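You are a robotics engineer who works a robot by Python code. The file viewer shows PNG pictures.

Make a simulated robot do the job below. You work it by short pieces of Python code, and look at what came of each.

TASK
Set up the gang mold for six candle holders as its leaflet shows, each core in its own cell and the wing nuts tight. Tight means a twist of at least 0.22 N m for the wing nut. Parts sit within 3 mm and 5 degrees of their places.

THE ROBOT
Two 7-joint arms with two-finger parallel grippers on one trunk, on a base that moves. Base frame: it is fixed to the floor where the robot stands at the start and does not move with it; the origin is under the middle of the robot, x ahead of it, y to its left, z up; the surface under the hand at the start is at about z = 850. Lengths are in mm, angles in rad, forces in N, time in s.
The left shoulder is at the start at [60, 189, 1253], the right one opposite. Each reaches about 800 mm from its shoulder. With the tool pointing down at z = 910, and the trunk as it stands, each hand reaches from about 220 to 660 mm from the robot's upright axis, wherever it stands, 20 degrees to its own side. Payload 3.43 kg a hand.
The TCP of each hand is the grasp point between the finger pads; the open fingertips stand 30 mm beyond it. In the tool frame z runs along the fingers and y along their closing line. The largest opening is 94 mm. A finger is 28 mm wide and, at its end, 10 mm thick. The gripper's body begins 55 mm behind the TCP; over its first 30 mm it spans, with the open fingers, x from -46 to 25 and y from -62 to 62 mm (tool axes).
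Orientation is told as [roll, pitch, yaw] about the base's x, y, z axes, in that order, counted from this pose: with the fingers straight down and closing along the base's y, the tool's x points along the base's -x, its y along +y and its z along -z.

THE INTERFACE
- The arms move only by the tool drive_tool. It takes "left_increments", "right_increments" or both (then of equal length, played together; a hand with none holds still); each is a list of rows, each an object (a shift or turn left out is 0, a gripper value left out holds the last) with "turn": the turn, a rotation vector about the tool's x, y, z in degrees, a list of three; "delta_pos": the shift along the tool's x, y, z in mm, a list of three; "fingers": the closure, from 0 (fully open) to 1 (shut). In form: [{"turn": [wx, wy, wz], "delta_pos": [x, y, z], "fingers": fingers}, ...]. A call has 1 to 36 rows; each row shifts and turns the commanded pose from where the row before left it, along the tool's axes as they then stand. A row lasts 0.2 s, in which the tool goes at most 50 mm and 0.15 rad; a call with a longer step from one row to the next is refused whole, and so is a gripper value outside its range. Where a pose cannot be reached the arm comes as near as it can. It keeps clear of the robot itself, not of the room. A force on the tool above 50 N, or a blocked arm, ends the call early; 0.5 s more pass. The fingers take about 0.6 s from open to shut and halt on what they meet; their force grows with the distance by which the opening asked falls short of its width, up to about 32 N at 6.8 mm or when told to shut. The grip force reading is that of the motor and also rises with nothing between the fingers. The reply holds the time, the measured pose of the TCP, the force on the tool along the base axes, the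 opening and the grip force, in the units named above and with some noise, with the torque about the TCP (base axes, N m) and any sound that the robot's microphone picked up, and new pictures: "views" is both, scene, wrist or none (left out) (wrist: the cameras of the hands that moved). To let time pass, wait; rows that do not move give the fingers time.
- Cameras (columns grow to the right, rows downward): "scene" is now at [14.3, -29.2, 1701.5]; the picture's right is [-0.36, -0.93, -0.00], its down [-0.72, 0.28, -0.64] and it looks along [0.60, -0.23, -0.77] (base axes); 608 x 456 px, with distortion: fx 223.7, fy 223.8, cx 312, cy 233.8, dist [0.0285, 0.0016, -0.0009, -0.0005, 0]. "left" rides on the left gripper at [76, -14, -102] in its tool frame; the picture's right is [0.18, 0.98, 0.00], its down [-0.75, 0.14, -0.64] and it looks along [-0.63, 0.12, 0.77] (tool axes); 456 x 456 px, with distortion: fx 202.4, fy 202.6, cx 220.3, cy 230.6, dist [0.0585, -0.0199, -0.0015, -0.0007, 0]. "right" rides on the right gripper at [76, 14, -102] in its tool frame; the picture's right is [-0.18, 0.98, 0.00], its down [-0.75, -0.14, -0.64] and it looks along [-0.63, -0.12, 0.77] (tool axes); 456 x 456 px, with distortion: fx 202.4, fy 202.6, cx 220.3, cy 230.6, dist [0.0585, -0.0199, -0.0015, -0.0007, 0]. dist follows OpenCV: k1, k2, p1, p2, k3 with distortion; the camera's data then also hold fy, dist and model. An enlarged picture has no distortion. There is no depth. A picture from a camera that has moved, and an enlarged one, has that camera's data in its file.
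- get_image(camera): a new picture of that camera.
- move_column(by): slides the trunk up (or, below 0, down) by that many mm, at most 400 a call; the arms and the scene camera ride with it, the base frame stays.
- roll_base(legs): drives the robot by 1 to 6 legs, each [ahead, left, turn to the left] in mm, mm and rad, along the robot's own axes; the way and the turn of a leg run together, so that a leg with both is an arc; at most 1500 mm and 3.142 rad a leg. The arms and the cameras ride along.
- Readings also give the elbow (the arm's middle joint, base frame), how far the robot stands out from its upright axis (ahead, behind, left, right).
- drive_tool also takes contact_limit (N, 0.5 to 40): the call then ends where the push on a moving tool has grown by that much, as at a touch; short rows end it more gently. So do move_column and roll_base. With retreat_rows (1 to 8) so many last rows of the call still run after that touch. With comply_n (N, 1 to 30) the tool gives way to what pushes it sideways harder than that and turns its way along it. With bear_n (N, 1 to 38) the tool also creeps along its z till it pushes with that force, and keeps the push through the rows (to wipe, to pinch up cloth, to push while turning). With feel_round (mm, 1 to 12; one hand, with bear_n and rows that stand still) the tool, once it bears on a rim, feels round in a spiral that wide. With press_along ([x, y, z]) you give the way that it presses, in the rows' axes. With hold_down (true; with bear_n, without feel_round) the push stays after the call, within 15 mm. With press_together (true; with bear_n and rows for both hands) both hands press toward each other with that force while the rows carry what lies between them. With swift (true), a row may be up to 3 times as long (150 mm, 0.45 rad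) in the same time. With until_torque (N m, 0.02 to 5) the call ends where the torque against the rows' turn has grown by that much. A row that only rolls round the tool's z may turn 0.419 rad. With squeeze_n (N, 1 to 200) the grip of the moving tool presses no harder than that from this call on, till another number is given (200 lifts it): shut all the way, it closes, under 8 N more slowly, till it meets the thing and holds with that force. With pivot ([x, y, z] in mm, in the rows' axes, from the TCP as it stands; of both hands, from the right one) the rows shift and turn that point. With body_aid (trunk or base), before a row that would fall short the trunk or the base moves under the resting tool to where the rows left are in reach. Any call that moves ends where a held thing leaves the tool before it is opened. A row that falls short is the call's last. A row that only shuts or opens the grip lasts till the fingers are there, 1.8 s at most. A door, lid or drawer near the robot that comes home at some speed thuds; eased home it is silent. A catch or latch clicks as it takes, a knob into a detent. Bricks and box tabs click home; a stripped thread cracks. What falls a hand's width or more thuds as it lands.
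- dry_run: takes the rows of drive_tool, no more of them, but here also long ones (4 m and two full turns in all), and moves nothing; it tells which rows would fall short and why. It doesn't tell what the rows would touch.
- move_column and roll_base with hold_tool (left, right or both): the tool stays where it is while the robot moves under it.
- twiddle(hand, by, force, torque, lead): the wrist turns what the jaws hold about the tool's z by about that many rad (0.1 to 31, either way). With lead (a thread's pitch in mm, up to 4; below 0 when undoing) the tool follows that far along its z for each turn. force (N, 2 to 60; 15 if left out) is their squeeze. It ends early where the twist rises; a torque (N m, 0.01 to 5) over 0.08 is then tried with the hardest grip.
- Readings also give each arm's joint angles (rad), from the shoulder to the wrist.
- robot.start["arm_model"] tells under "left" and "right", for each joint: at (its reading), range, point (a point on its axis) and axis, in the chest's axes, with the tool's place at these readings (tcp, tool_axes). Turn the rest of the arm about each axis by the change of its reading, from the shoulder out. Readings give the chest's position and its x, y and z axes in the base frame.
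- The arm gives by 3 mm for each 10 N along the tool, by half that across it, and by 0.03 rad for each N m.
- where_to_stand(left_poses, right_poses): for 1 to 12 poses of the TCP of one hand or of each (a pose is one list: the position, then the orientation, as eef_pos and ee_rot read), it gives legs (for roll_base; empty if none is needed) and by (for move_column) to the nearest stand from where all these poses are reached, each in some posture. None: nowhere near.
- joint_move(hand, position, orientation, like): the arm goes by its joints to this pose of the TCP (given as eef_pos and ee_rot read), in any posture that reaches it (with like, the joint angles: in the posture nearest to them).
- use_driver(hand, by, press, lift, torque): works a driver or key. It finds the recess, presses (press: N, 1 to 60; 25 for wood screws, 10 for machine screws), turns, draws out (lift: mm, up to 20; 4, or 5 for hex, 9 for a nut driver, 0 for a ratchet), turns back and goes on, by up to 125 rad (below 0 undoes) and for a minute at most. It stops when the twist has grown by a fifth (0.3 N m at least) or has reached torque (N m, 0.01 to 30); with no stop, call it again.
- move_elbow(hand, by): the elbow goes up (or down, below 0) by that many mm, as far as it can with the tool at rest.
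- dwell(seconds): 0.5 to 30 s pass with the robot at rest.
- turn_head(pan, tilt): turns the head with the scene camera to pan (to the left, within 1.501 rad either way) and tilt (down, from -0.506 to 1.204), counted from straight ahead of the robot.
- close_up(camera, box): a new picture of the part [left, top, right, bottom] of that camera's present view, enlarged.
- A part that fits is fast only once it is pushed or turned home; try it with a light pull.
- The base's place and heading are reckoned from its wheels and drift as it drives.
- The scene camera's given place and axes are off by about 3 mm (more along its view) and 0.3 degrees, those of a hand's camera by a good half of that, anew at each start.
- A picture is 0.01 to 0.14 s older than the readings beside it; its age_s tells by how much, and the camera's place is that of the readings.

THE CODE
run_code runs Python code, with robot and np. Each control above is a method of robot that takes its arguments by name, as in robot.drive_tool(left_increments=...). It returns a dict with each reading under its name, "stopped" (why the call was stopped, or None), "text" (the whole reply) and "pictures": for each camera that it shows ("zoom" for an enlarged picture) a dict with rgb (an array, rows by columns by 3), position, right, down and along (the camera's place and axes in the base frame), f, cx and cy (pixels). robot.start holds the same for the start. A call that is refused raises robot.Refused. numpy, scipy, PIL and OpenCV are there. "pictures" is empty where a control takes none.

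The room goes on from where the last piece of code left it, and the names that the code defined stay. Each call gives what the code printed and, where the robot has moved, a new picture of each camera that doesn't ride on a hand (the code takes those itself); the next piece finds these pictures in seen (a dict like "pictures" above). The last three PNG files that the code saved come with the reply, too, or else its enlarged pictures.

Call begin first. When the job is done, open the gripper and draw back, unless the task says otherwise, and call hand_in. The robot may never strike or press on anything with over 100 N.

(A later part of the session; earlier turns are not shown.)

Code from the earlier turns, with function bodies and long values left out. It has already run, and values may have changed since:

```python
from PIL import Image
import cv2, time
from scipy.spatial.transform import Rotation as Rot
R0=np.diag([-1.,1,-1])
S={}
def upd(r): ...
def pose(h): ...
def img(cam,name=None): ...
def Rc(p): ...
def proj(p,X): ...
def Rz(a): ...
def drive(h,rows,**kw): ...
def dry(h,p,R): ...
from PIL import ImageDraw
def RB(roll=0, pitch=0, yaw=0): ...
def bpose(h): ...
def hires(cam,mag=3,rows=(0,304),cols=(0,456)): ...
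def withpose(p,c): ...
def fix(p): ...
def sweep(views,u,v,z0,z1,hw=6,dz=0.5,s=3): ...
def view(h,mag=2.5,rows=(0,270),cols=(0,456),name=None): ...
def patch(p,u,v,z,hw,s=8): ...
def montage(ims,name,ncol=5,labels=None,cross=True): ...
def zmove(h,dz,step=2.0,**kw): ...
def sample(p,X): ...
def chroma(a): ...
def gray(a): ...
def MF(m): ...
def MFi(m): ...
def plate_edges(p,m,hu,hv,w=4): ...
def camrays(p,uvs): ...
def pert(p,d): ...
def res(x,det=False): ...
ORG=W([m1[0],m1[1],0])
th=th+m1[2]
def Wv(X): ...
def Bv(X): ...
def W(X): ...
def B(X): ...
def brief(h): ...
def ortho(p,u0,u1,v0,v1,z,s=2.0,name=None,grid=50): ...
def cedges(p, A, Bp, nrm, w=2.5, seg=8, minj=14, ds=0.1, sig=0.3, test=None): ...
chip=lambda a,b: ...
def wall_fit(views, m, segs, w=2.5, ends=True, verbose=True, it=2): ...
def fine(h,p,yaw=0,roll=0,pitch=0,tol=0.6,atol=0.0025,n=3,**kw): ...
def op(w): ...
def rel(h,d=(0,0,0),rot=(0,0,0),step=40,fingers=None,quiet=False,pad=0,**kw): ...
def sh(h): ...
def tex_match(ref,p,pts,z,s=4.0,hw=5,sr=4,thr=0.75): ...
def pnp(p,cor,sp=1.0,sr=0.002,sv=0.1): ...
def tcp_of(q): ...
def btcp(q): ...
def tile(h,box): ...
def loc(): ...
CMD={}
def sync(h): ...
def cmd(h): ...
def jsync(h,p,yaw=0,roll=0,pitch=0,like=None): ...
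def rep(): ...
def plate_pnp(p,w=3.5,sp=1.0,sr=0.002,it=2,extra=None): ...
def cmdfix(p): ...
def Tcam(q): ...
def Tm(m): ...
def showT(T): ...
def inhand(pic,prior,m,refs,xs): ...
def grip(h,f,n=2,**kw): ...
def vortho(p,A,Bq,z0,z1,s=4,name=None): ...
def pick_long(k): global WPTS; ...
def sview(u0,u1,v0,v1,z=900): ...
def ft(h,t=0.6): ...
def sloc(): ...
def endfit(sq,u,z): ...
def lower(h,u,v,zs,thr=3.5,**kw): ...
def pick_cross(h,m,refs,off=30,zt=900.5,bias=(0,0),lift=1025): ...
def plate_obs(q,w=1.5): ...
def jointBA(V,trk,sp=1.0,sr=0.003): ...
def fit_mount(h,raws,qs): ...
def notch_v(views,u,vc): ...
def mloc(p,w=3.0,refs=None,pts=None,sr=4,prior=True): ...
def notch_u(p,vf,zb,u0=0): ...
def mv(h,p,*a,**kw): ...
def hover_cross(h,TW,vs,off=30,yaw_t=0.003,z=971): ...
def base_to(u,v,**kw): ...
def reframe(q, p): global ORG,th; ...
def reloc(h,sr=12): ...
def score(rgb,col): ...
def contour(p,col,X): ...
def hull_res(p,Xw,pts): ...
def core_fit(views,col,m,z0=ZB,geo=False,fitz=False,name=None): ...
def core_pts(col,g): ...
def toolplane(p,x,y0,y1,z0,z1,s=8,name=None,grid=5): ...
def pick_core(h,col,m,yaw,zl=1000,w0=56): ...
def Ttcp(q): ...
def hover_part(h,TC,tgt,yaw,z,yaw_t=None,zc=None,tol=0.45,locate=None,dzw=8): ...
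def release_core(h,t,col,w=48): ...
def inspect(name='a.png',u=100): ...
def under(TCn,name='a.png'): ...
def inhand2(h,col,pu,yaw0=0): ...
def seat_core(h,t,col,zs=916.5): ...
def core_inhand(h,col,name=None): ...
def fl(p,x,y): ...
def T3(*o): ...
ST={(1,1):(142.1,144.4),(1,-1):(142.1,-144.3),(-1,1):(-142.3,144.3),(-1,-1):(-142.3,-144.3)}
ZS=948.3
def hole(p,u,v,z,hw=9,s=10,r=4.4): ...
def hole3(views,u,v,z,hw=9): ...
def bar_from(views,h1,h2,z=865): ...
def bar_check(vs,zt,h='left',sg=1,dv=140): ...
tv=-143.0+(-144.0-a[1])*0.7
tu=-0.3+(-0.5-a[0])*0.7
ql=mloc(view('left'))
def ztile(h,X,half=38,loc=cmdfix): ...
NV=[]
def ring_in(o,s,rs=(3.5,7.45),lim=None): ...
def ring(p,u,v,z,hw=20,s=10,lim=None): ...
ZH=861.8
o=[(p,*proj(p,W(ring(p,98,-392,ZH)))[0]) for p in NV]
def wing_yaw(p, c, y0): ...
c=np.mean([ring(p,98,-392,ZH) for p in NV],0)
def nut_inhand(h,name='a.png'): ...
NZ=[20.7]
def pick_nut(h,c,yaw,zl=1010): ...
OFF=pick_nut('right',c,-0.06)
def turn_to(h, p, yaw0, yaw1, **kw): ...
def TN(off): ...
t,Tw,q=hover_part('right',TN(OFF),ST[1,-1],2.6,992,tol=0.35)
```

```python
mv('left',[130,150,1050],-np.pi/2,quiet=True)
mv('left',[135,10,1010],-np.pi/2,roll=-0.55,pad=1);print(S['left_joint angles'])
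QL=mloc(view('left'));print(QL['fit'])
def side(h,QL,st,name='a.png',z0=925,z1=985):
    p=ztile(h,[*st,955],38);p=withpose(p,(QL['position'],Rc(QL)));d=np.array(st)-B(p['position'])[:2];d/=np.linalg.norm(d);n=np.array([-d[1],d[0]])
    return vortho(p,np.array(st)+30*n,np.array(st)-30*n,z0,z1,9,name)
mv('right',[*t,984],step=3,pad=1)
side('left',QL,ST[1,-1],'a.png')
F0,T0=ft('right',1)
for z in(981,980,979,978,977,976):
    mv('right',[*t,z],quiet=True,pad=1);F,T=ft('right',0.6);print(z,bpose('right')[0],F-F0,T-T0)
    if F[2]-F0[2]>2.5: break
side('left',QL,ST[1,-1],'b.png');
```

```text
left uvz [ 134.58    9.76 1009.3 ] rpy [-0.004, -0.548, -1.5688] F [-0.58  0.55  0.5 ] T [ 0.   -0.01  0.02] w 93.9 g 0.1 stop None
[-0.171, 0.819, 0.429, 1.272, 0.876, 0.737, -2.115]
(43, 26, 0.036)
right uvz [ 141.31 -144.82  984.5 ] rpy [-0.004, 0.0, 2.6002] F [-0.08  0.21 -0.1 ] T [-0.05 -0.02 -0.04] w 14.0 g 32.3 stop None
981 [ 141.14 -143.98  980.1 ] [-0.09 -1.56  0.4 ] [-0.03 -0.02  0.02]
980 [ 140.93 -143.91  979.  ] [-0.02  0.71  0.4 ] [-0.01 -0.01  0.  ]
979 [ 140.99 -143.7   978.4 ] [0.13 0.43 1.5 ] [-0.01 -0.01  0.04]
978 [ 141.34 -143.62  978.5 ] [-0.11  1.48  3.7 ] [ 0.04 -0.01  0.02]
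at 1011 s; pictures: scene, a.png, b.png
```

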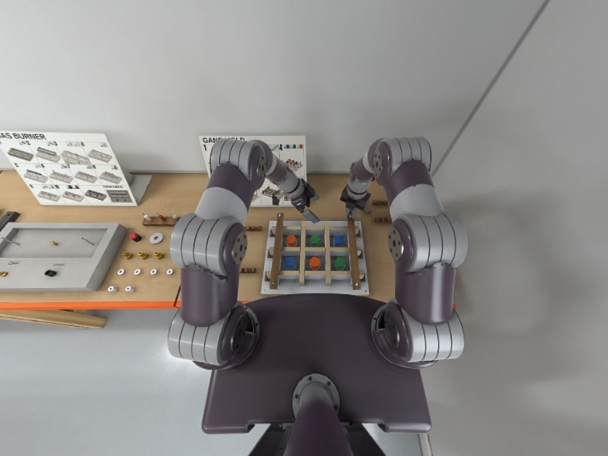

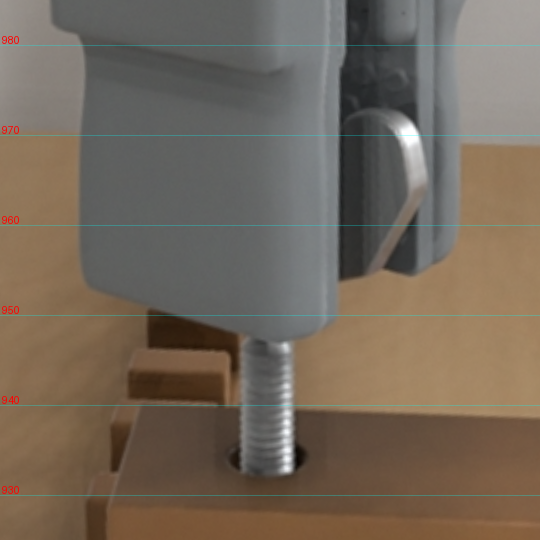

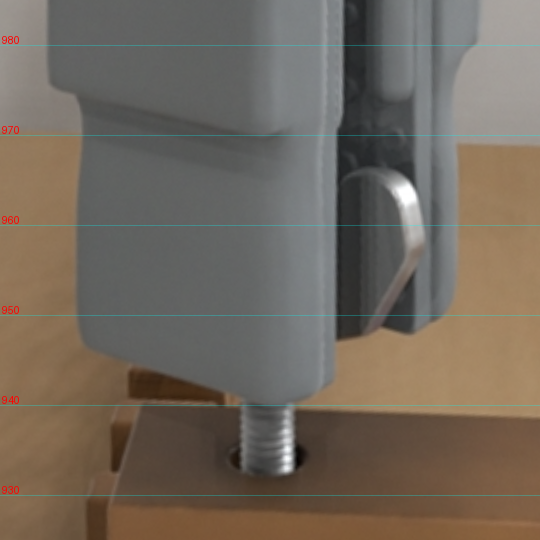

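```python
YAW={}
def spin(h,ang,dz=0.0,rate=0.3,pad=1,dxy=(0,0),**kw):
    # ang>0: clockwise from above; dz>0: down
    n=max(1,int(np.ceil(abs(ang)/rate)));P,R=CMD[h];rows=[];Rk=R.copy();dR=Rot.from_rotvec([0,0,ang/n]).as_matrix();d=Wv([dxy[0],dxy[1],-dz])/n
    for i in range(n):
        rows.append({'turn':[0,0,float(np.degrees(ang/n))],'delta_pos':[float(x) for x in Rk.T@d]});Rk=Rk@dR
    j0=S[h+'_joint angles'][6]
    r=drive(h,rows+[{}]*pad,**kw)
    if r['stopped']:
        done=abs(S[h+'_joint angles'][6]-j0)*np.sign(ang);f=done/ang;CMD[h]=(P+d*n*f,R@Rot.from_rotvec([0,0,done]).as_matrix());print('stopped after',round(done,2),r['stopped'])
    else: done=ang;CMD[h]=(P+d*n,Rk)
    YAW[h]=YAW[h]-done
    return r
YAW['right']=2.6
for k in range(4):
    r=spin('right',1.3,1.3/6.283,rate=0.2,until_torque=0.15);F,T=ft('right',0.6);print(round(YAW['right'],2),bpose('right')[0],F-F0,T-T0,S['right_joint angles'][6])
    if r['stopped']: break
print(r['text'][-400:])
side('left',QL,ST[1,-1],'a.png');
```

```text
1.3 [ 142.32 -143.31  977.1 ] [ 0.41  0.44 -0.3 ] [0.01 0.04 0.  ] -1.199
0.0 [ 142.19 -143.45  976.8 ] [ 0.42  0.3  -0.4 ] [-0.01 -0.05  0.  ] 0.089
-1.3 [ 142.55 -143.65  977.4 ] [-0.35 -0.22  0.3 ] [-0.02  0.01  0.  ] 1.391
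-2.6 [ 142.55 -143.65  977.  ] [-0.5  0.2  0.2] [ 0.01 -0.02  0.01] 2.693
.613, 2.695]
right_elbow: [271.0, -302.0, 1384.1]
right joints allow a turn about the tool's z of: [0.175, -5.585]
trunk travel left (down, up): [-833.0, 157.0]
robot x, y, heading: [158.4, 54.6, -0.8]
stands out: [622.0, 249.0, 264.0, 260.0]
chest position: [158.6, 53.7, 1260.1]
chest axes: [[0.6953, -0.7187, -0.0025], [0.7187, 0.6953, 0.0002], [0.0016, -0.0019, 1.0]]
head pan, tilt: [0.0, 1.051]
at 1021 s; pictures: scene, a.png
```

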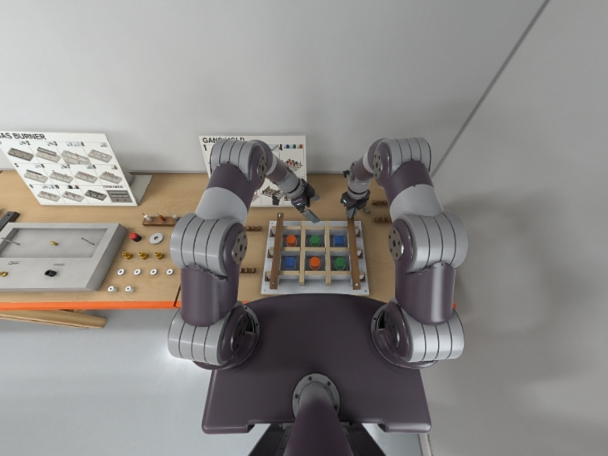

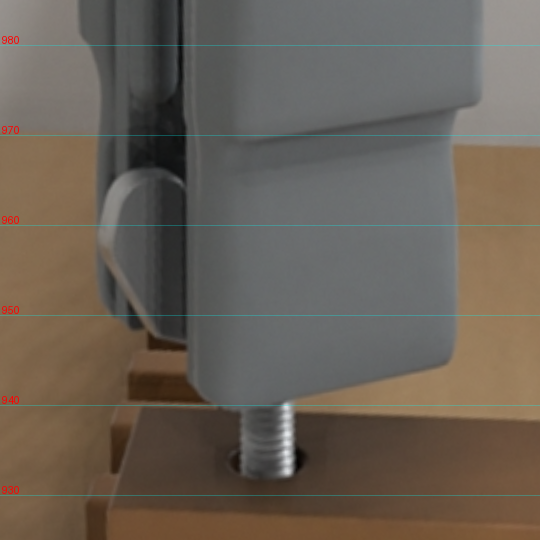

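```python
c,_=cmd('right');print(c)
for dz in(1.2,2.2):
    mv('right',[c[0],c[1],c[2]+dz],quiet=True,pad=1);F,T=ft('right',0.8);print(dz,bpose('right')[0],F-F0,T-T0)
    if F[2]-F0[2]<-2.5: break
side('left',QL,ST[1,-1],'a.png')
mv('right',c,quiet=True,pad=1);F,T=ft('right',0.8);print(bpose('right')[0],F-F0,T-T0)
side('left',QL,ST[1,-1],'b.png');
```

```text
[ 140.39 -143.61  977.17]
1.2 [ 140.84 -143.28  978.7 ] [ 0.88  1.23 -0.2 ] [0.01 0.01 0.04]
2.2 [ 140.8  -144.48  978.6 ] [ 0.15 -0.14  0.  ] [-0.02  0.03  0.  ]
[ 141.41 -143.54  977.  ] [-0.78 -0.09 -0.3 ] [0.01 0.01 0.02]
at 1026 s; pictures: scene, a.png, b.png
```

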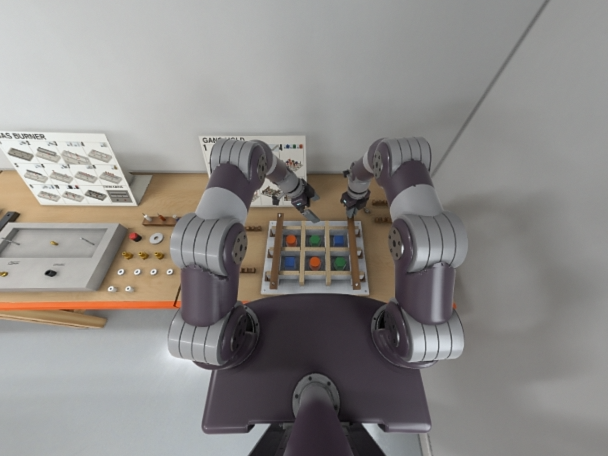

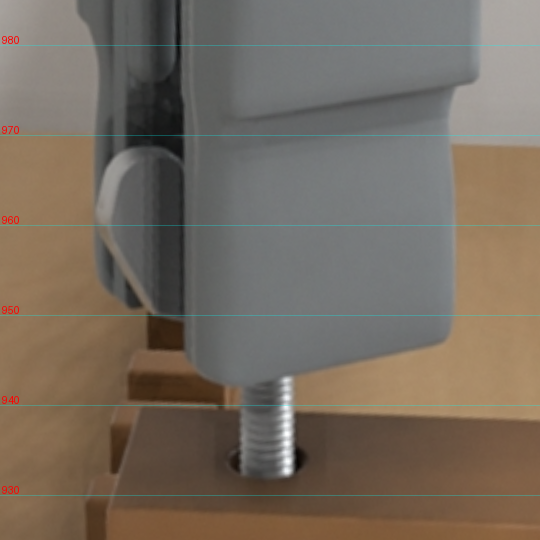

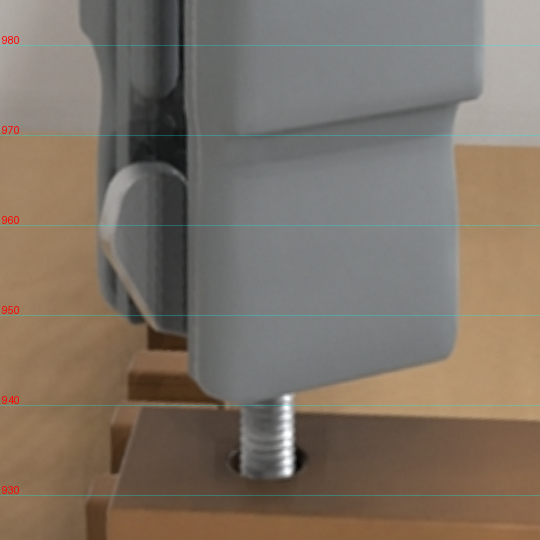

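```python
mv('right',[c[0],c[1],980],quiet=True)
spin('right',-5.3,0,rate=0.35)
F0,T0=ft('right',1.5);print(F0,T0,S['right_joint angles'][6])
for z in(978,977,976,975,974,973,972):
    mv('right',[c[0]+0.3,c[1],z],quiet=True,pad=1);F,T=ft('right',0.8);print(z,bpose('right')[0],F-F0,T-T0)
    if F[2]-F0[2]>4: break
side('left',QL,ST[1,-1],'a.png');
```

```text
[-0.62 -0.51  0.1 ] [0.03 0.02 0.01] -2.606
978 [ 141.83 -143.25  979.9 ] [0.42 0.15 0.3 ] [-0.01 -0.02 -0.04]
977 [ 141.34 -143.48  977.3 ] [-0.38  0.91 -1.  ] [-0.05 -0.02 -0.02]
976 [ 142.21 -144.16  976.1 ] [ 0.47  0.79 -0.2 ] [ 0.01 -0.02  0.01]
975 [ 141.86 -144.24  975.  ] [ 0.67  1.15 -0.5 ] [-0.01 -0.01 -0.02]
974 [ 142.5  -144.43  974.6 ] [ 0.1   1.28 -1.  ] [-0.01 -0.01 -0.01]
973 [ 140.85 -143.84  972.9 ] [ 0.54  1.01 -0.2 ] [-0.01 -0.01 -0.03]
972 [ 141.89 -143.04  972.1 ] [ 0.24  1.28 -0.3 ] [ 0.01  0.03 -0.01]
at 1042 s; pictures: scene, a.png
```

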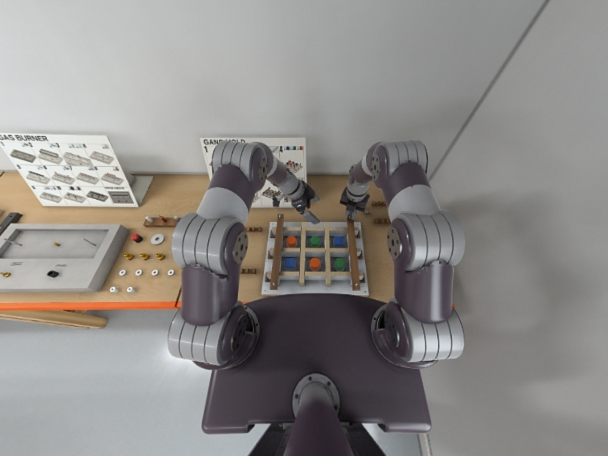

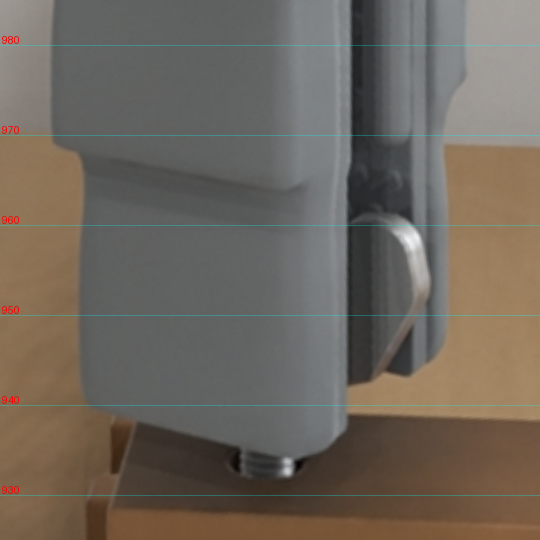

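```python
for z in(971,970,969,968,967,966,965,964):
    mv('right',[c[0]+0.3,c[1]+0.2,z],quiet=True,pad=1);F,T=ft('right',0.8);print(z,bpose('right')[0],F-F0,T-T0)
    if F[2]-F0[2]>3: break
side('left',QL,ST[1,-1],'a.png');nut_inhand('right','b.png')
```

```text
971 [ 141.22 -144.19  971.2 ] [-0.08  0.21  0.  ] [-0.04  0.01 -0.03]
970 [ 140.85 -143.56  969.1 ] [-0.83  1.6  -1.8 ] [-0.    0.01  0.  ]
969 [ 140.85 -143.56  969.1 ] [-0.56  2.03 -0.7 ] [-0.01 -0.03 -0.04]
968 [ 140.85 -143.56  969.1 ] [-0.23  0.63  1.9 ] [-0.04 -0.03  0.02]
967 [ 140.85 -143.56  969.1 ] [-0.67  1.04  4.5 ] [-0.03  0.01 -0.06]
hub top in tool [ 0.1   0.2  20.69]
at 1050 s; pictures: scene, a.png, b.png
```

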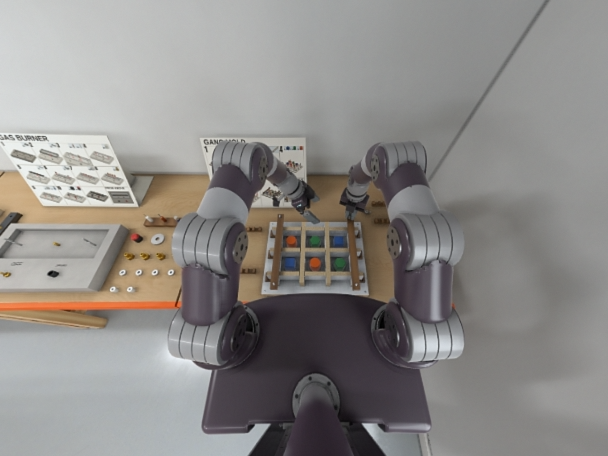

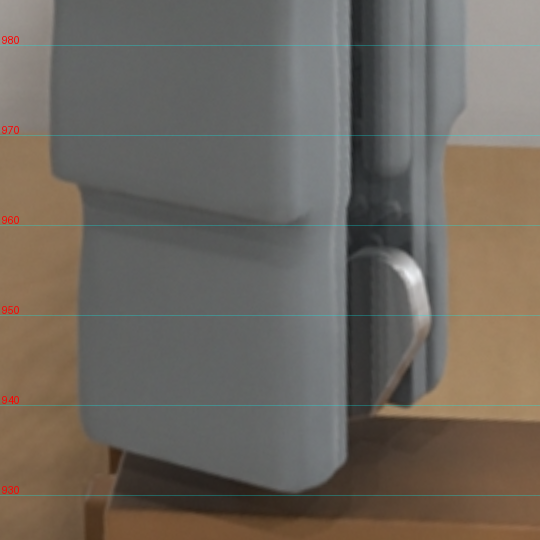

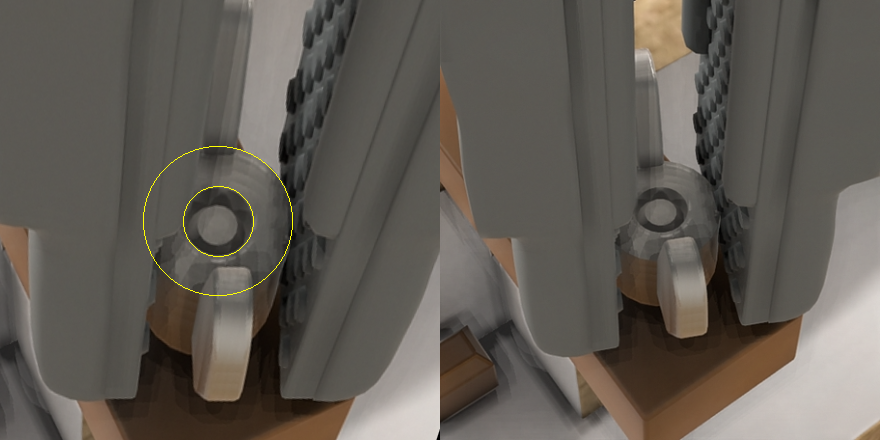

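```python
for k in range(4):
    r=spin('right',1.33,1.33/6.283,rate=0.2,until_torque=0.15);F,T=ft('right',0.6);print(round(YAW['right'],2),bpose('right')[0],F-F0,T-T0,S['right_joint angles'][6])
    if r['stopped']: break
side('left',QL,ST[1,-1],'a.png')
c,_=cmd('right');print(c)
for dz in(2,3,4):
    mv('right',[c[0],c[1],c[2]+dz],quiet=True,pad=1);F,T=ft('right',0.8);print(dz,bpose('right')[0],F-F0,T-T0)
    if F[2]-F0[2]<-2.5: break
side('left',QL,ST[1,-1],'b.png');
```

```text
1.37 [ 141.19 -143.34  968.9 ] [-0.24  0.77  4.2 ] [-0.04 -0.03  0.04] -1.278
0.04 [ 141.42 -143.69  968.7 ] [ 3.55 -0.32  1.9 ] [-0.1  -0.05  0.02] 0.063
-1.29 [ 140.94 -144.34  968.  ] [0.48 0.37 1.7 ] [-0.06 -0.04  0.03] 1.389
-2.62 [ 140.37 -144.21  967.8 ] [0.89 1.09 3.7 ] [-0.04 -0.06  0.01] 2.721
[ 140.69 -143.41  966.15]
2 [ 140.44 -144.14  967.8 ] [ 1.93  1.76 -2.5 ] [-0.05 -0.09 -0.1 ]
3 [ 140.44 -144.14  967.8 ] [ 0.45  1.64 -7.1 ] [-0.06 -0.02 -0.02]
at 1063 s; pictures: scene, a.png, b.png
```

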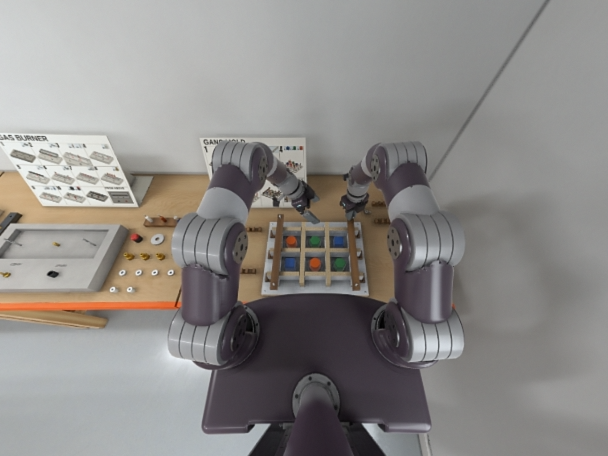

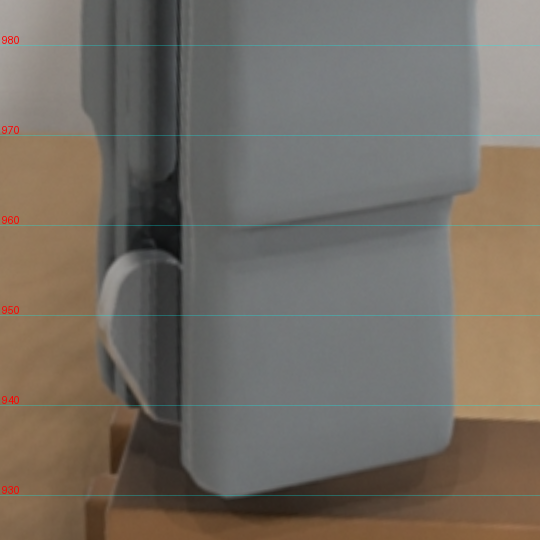

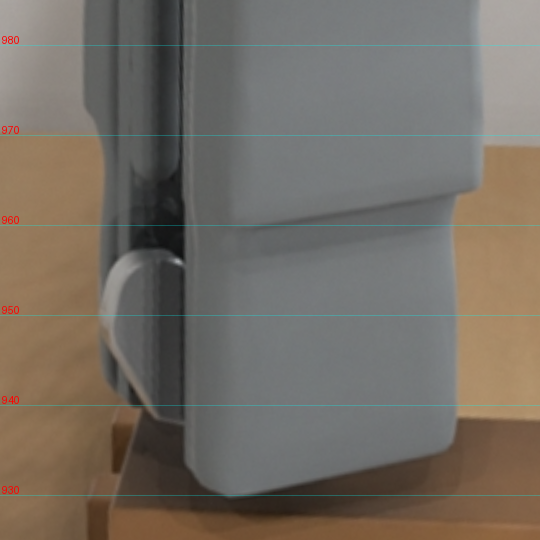

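```python
import inspect
h='right'
print(cmd(h))
spin(h,0.0001,dz=1.85,pad=1); print(cmd(h), ft(h))
grip(h,op(54),3)
print(ft(h))
spin(h,-np.pi,rate=0.35,pad=1); brief(h); print(S['right_joint angles'],YAW)
side('left',QL,ST[1,-1],'a.png')
p=view(h,name='b.png')
```

```text
(array([ 140.69, -143.41,  969.15]), array([ 0.  ,  0.  , -2.62]))
(array([ 140.69, -143.41,  967.3 ]), array([ 0.  ,  0.  , -2.62])) (array([-0.03,  0.85, -1.2 ]), array([-0.01,  0.01, -0.01]))
right uvz [ 140.59 -144.42  967.7 ] rpy [-0.001, 0.0, -2.625] F [0.13 0.29 0.6 ] T [ 0.03  0.   -0.02] w 53.8 g 0.1 stop None
(array([-0.06, -0.21,  0.1 ]), array([-0.03,  0.01,  0.  ]))
right uvz [ 140.46 -144.7   967.6 ] rpy [-0.0, 0.001, 0.5232] F [ 0.65 -0.33 -1.  ] T [0.02 0.01 0.  ] w 53.8 g 0.0 stop None
[-0.082, 0.846, 0.468, 1.239, 0.002, 0.586, -0.428] {'right': 0.5214926535897924}
at 1069 s; pictures: scene, a.png, b.png
```

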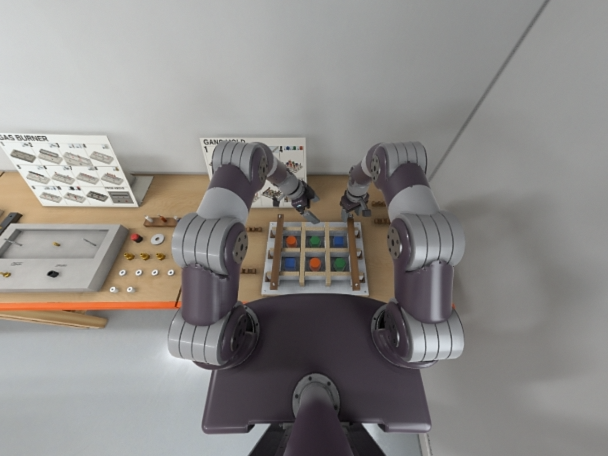

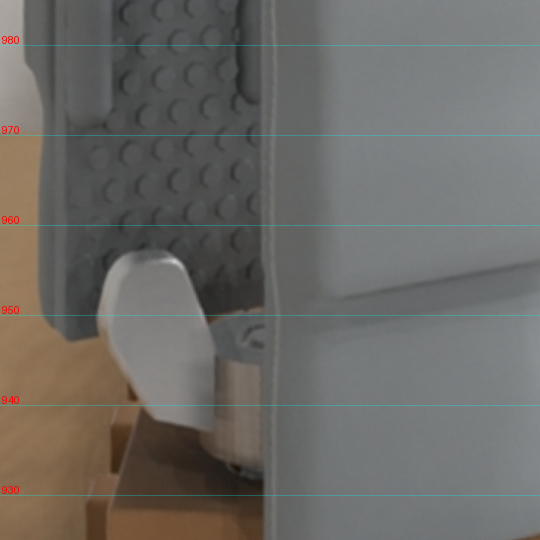

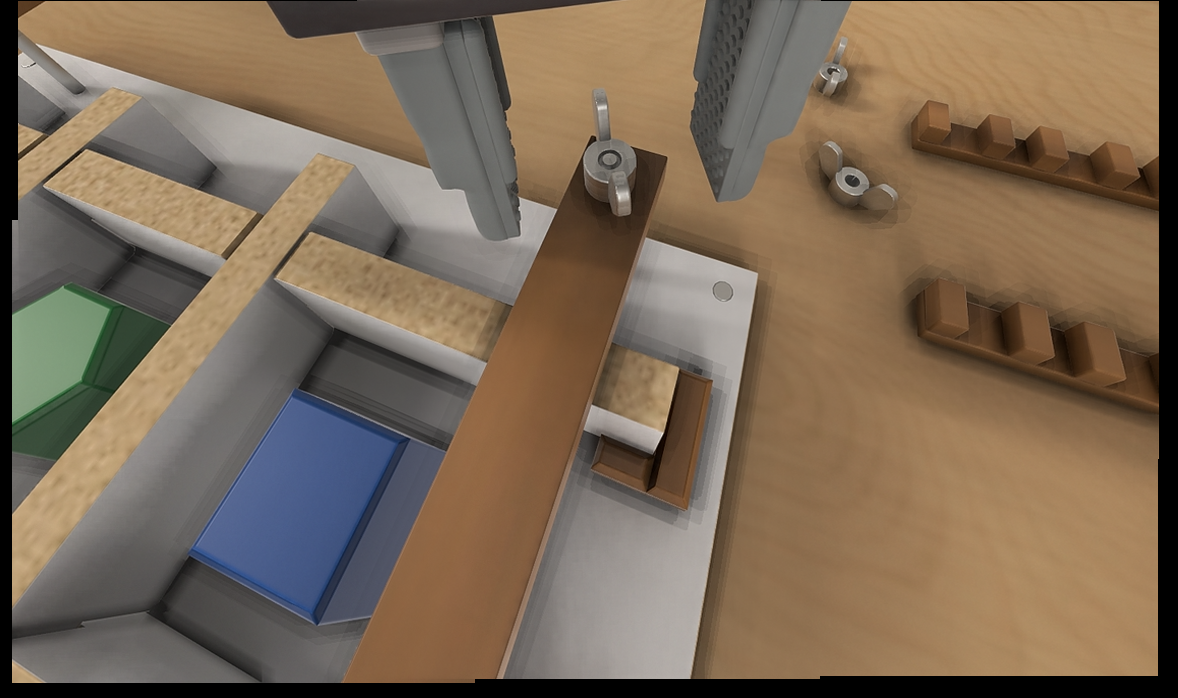

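```python
print(OFF,NZ)
o=nut_inhand('right')
P,R=CMD['right']; print(B(P+R@o))
```

```text
[ 0.    0.2  20.69] [20.686262370343456]
hub top in tool [-1.    0.7  20.69]
[ 141.21 -142.3   946.62]
at 1070 s; pictures: scene, a.png
```

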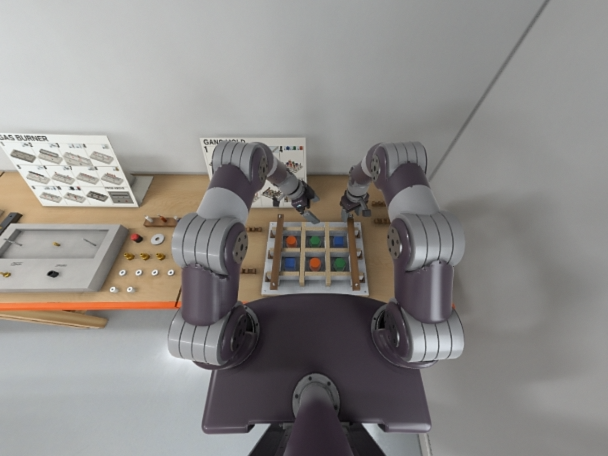

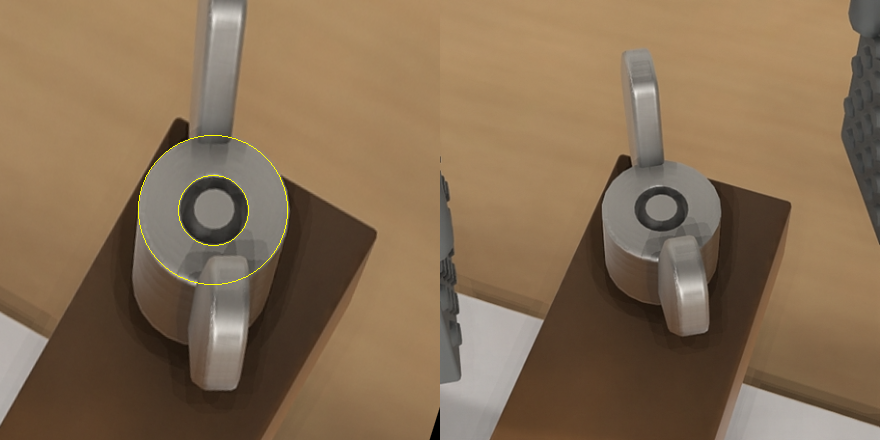

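```python
def stroke(h,ang=np.pi,tq=0.14,pitch=1.0,rate=0.2,back=True):
    Fa,Ta=ft(h,0.5)
    drive(h,[{'fingers':op(20)},{}]);drive(h,[{'fingers':1.0},{},{}])
    F,T=ft(h,0.5);print('gripped w',S[h+'_width'],'F',F-Fa,'T',T-Ta)
    y0=YAW[h]
    r=spin(h,ang,dz=ang/6.283*pitch,rate=rate,until_torque=tq);st=r['stopped']
    F,T=ft(h,0.6);print(' turned',round(y0-YAW[h],2),'z',round(cmd(h)[0][2],2),'w',S[h+'_width'],'F',F-Fa,'T',T-Ta,'snd',[ (k,v) for k,v in r.items() if 'sound' in k or 'micro' in k])
    if st: print(r['text'][-300:]);return True
    if back:
        drive(h,[{'fingers':op(54)},{},{}]);spin(h,-np.pi,rate=0.35,pad=1)
    return False
spin(h,0.0001,dxy=(0.3,0.5))
st=stroke('right')
print(cmd(h))
```

```text
gripped w 13.7 F [ 0.6   1.08 -1.  ] T [-0.04 -0.02  0.07]
 turned 3.14 z 966.8 w 13.7 F [-1.29  0.53 -0.2 ] T [-0.    0.01  0.  ] snd []
(array([ 140.99, -142.91,  966.8 ]), array([0.  , 0.  , 0.52]))
at 1080 s; pictures: scene
```

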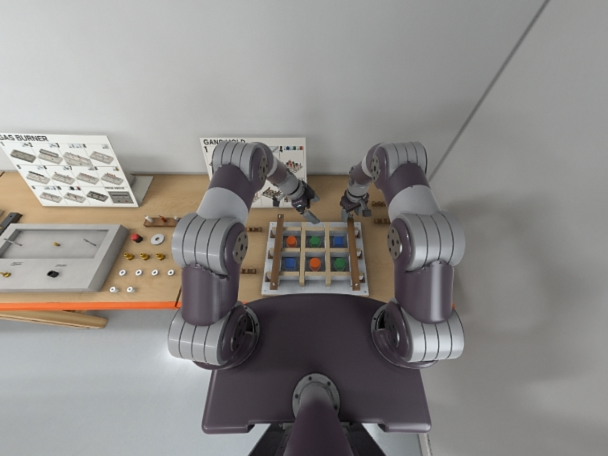

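```python
for k in range(3):
    st=stroke('right')
    if st: break
print(cmd(h),YAW)
side('left',QL,ST[1,-1],'a.png')
o=nut_inhand('right','b.png')
```

```text
gripped w 13.8 F [-0.21 -0.22 -0.1 ] T [ 0.07  0.04 -0.05]
 turned 3.14 z 966.3 w 13.8 F [-0.4   1.47 -2.3 ] T [-0.03 -0.06 -0.06] snd []
gripped w 13.7 F [-0.56 -0.16  0.6 ] T [ 0.01 -0.04 -0.01]
 turned 3.14 z 965.8 w 13.7 F [-1.24  1.17  1.4 ] T [ 0.   -0.04 -0.03] snd []
gripped w 13.7 F [-0.28 -0.01  1.  ] T [-0.05 -0.08  0.04]
 turned 3.14 z 965.3 w 13.7 F [-0.93 -1.87  1.1 ] T [-0.08 -0.04  0.03] snd []
(array([ 140.99, -142.91,  965.3 ]), array([0.  , 0.  , 0.52])) {'right': 0.5213926535897926}
hub top in tool [ 0.8   0.8  20.69]
at 1114 s; pictures: scene, a.png, b.png
```

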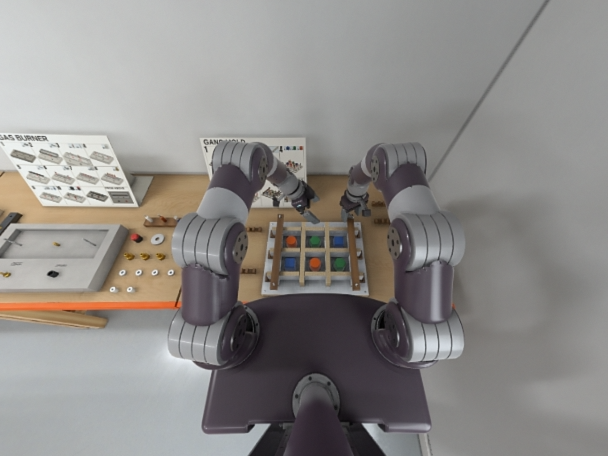

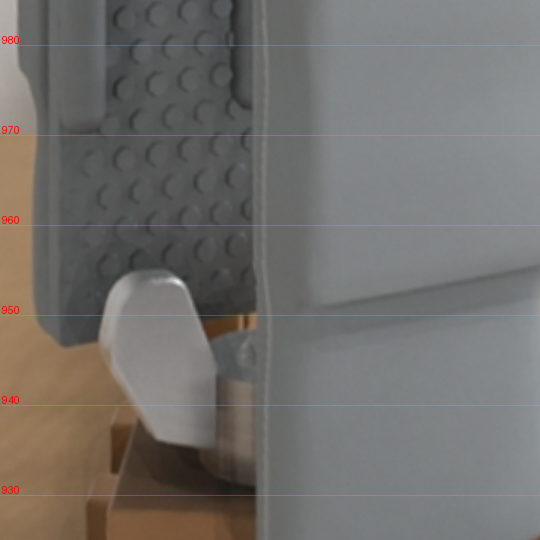

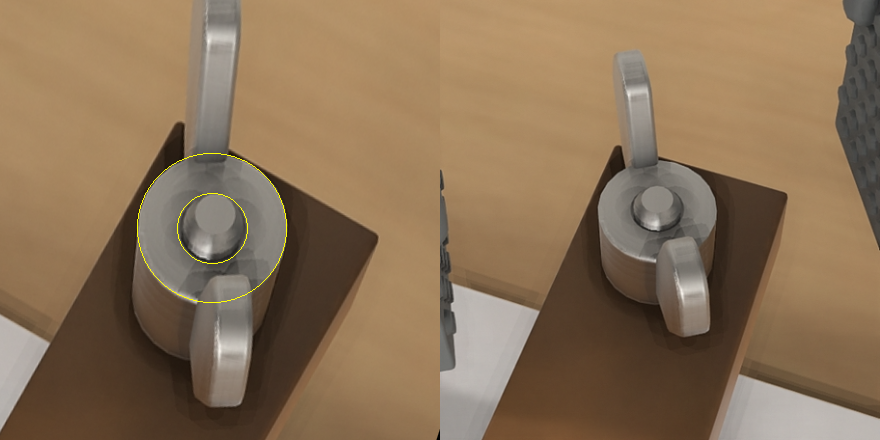

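```python
for k in range(3):
    st=stroke('right',pitch=0.3)
    if st: break
print(cmd(h),YAW)
side('left',QL,ST[1,-1],'a.png')
o=nut_inhand('right','b.png')
```

```text
gripped w 14.0 F [ 0.21 -0.06  0.4 ] T [ 0.04 -0.04 -0.02]
 turned 3.14 z 965.15 w 14.0 F [-2.69 -0.08 -0.1 ] T [ 0.01  0.01 -0.01] snd []
gripped w 14.0 F [1.89 0.55 0.4 ] T [ 0.11 -0.05  0.02]
 turned 3.14 z 965.0 w 14.0 F [-2.63  0.42  1.1 ] T [0.03 0.06 0.02] snd []
gripped w 14.1 F [-0.49 -0.09  0.8 ] T [-0.02 -0.01  0.01]
 turned 3.14 z 964.85 w 12.8 F [-0.3   0.56 -0.7 ] T [ 0.01 -0.01  0.  ] snd []
(array([ 140.99, -142.91,  964.85]), array([0.  , 0.  , 0.52])) {'right': 0.5213926535897926}
hub top in tool [ 2.    0.6  20.69]
at 1147 s; pictures: scene, a.png, b.png
```

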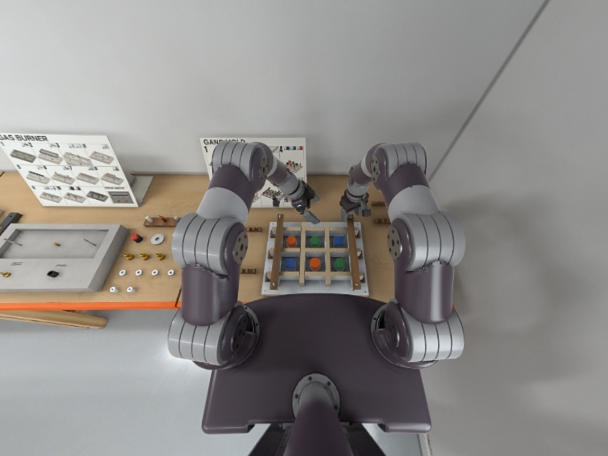

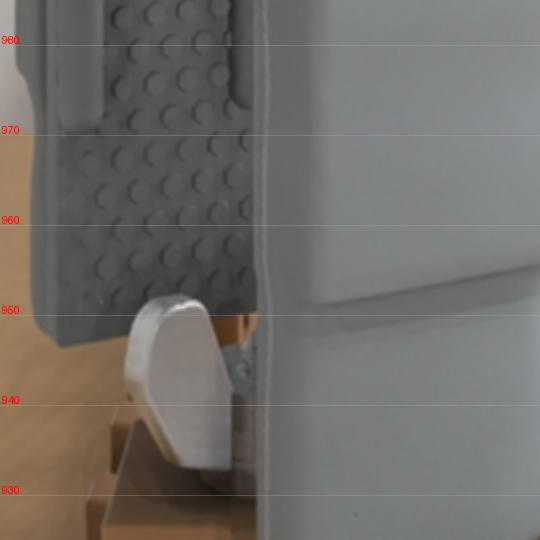

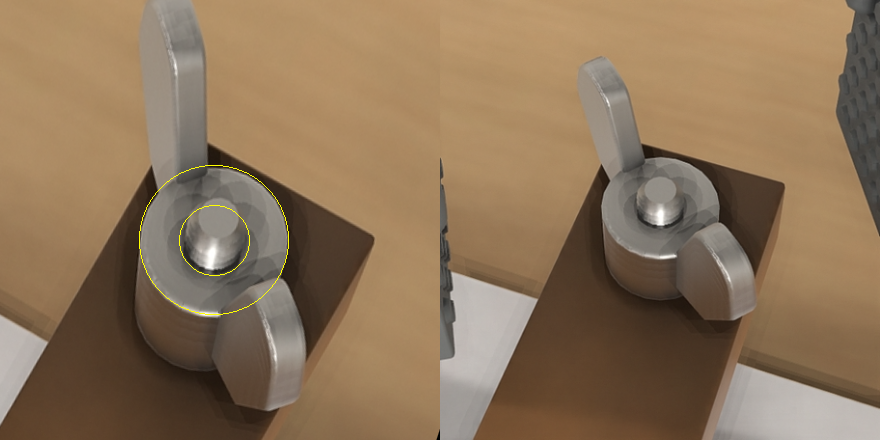

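```python
p=ztile('left',[-100,-144,935],90);p=withpose(p,(QL['position'],Rc(QL)))
Image.fromarray(p['rgb'][::-1,::-1]).save('a.png')
pp=hires('left',2.5,(0,456),(0,456));Image.fromarray(pp['rgb'][::-1,::-1]).save('b.png')
pp=withpose(pp,(QL['position'],Rc(QL)))
vortho(pp,np.array([170,-132.]),np.array([-170,-132.]),900,960,4,'c.png')
```

```text
at 1147 s; pictures: scene, a.png, b.png, c.png
```

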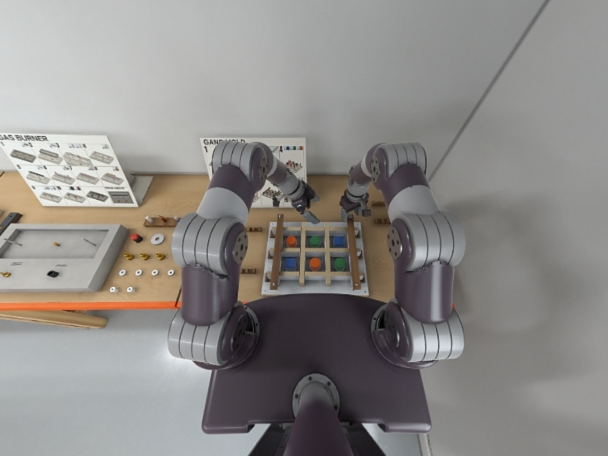

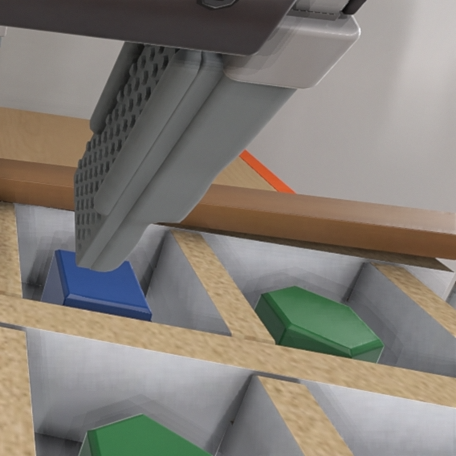

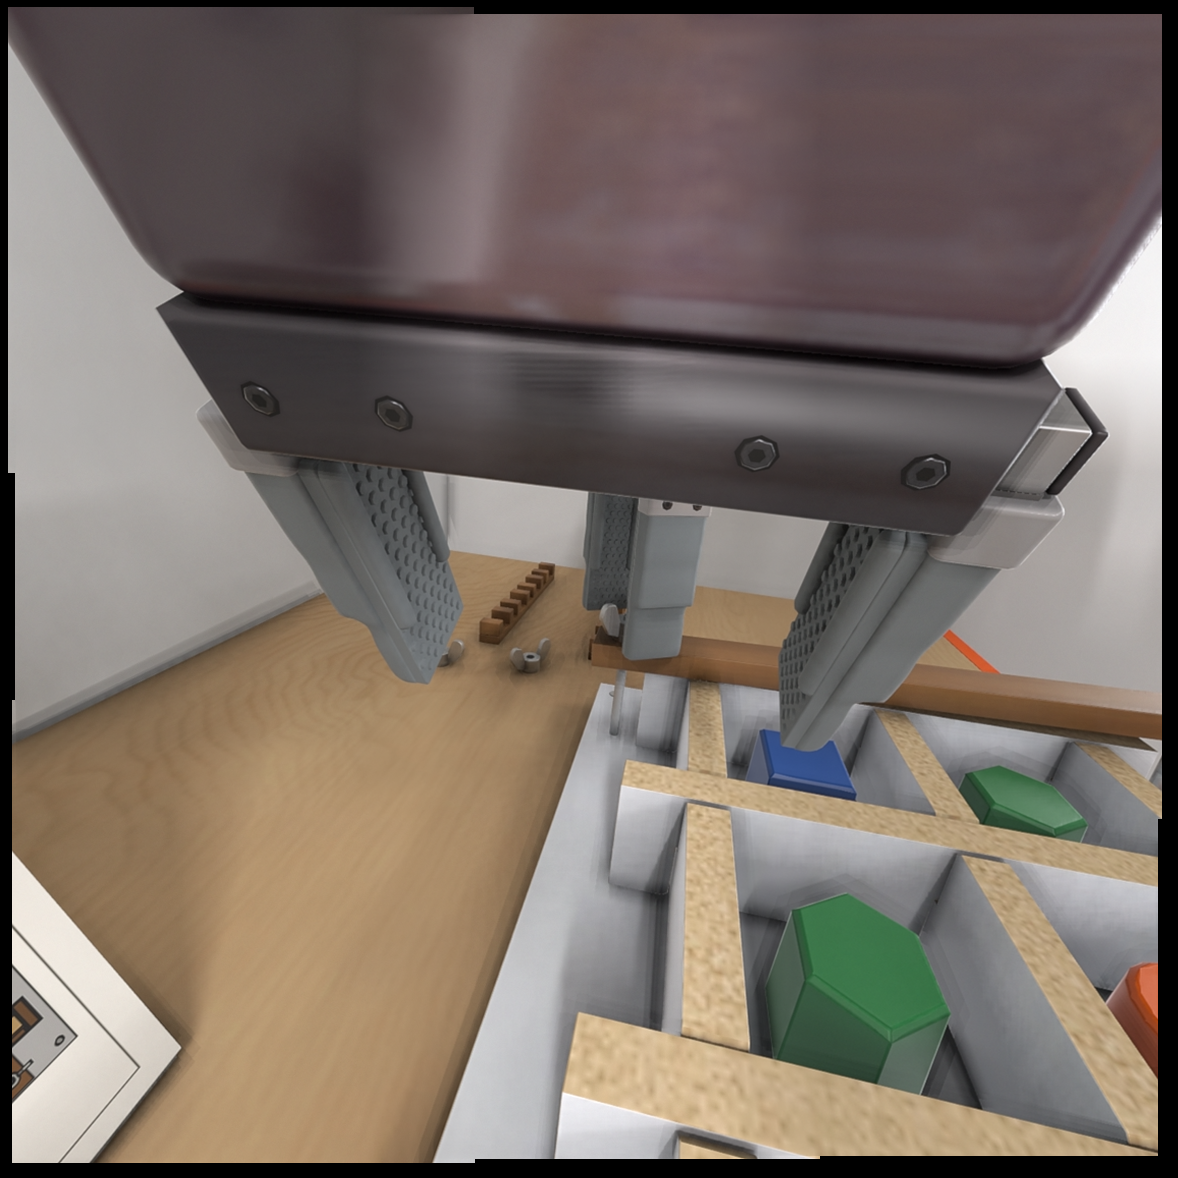

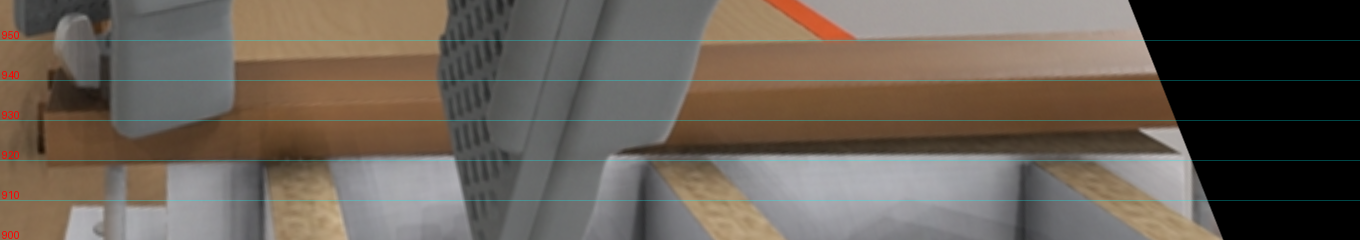

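```python
def barview(name='c.png'):
    p=tile('left',[226,216,456,446]);p=withpose(p,(QL['position'],Rc(QL)))
    return vortho(p,np.array([170,-132.]),np.array([-130,-132.]),905,960,4,name)
spin(h,0.0001,dz=-1.0)
spin(h,np.pi-0.3,rate=0.35)
o=nut_inhand('right','a.png')
print(YAW,cmd(h),S['right_joint angles'])
Fa,Ta=ft(h,0.8)
grip(h,op(20));grip(h,1.0,3)
ims=[barview(None)]
for k in range(4):
    spin(h,-0.8,dz=-0.8/6.283,rate=0.2,until_torque=0.4);F,T=ft(h,0.8);print(YAW[h],S['right_width'],F-Fa,T-Ta);ims.append(barview(None))
Image.fromarray(np.vstack(ims)).save('b.png')
o=nut_inhand('right','c.png')
```

```text
hub top in tool [ 2.1   0.3  20.69]
{'right': -2.3203000000000005} (array([ 140.99, -142.91,  965.85]), array([ 0.  ,  0.  , -2.32])) [-0.084, 0.836, 0.49, 1.216, 0.002, 0.597, 2.419]
right uvz [ 141.56 -143.68  968.6 ] rpy [-0.004, -0.001, -2.3238] F [-0.48 -0.51  0.3 ] T [0.01 0.01 0.  ] w 19.9 g 0.1 stop None
right uvz [ 141.77 -143.75  968.6 ] rpy [-0.004, -0.002, -2.3238] F [-0.55 -3.06  0.3 ] T [-0.09 -0.04  0.01] w 13.8 g 31.6 stop None
-1.5203000000000004 13.8 [-0.56 -2.63  0.9 ] [-0.08 -0.05 -0.02]
-0.7203000000000004 13.8 [-1.29  0.53  0.7 ] [ 0.   -0.03  0.02]
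0.07969999999999966 13.8 [-1.06 -0.1   0.  ] [-0.04 -0.   -0.02]
0.8796999999999997 13.8 [-2.41  0.07  0.7 ] [-0.01 -0.   -0.01]
hub top in tool [ 2.4   1.1  20.69]
at 1163 s; pictures: scene, a.png, b.png, c.png
```

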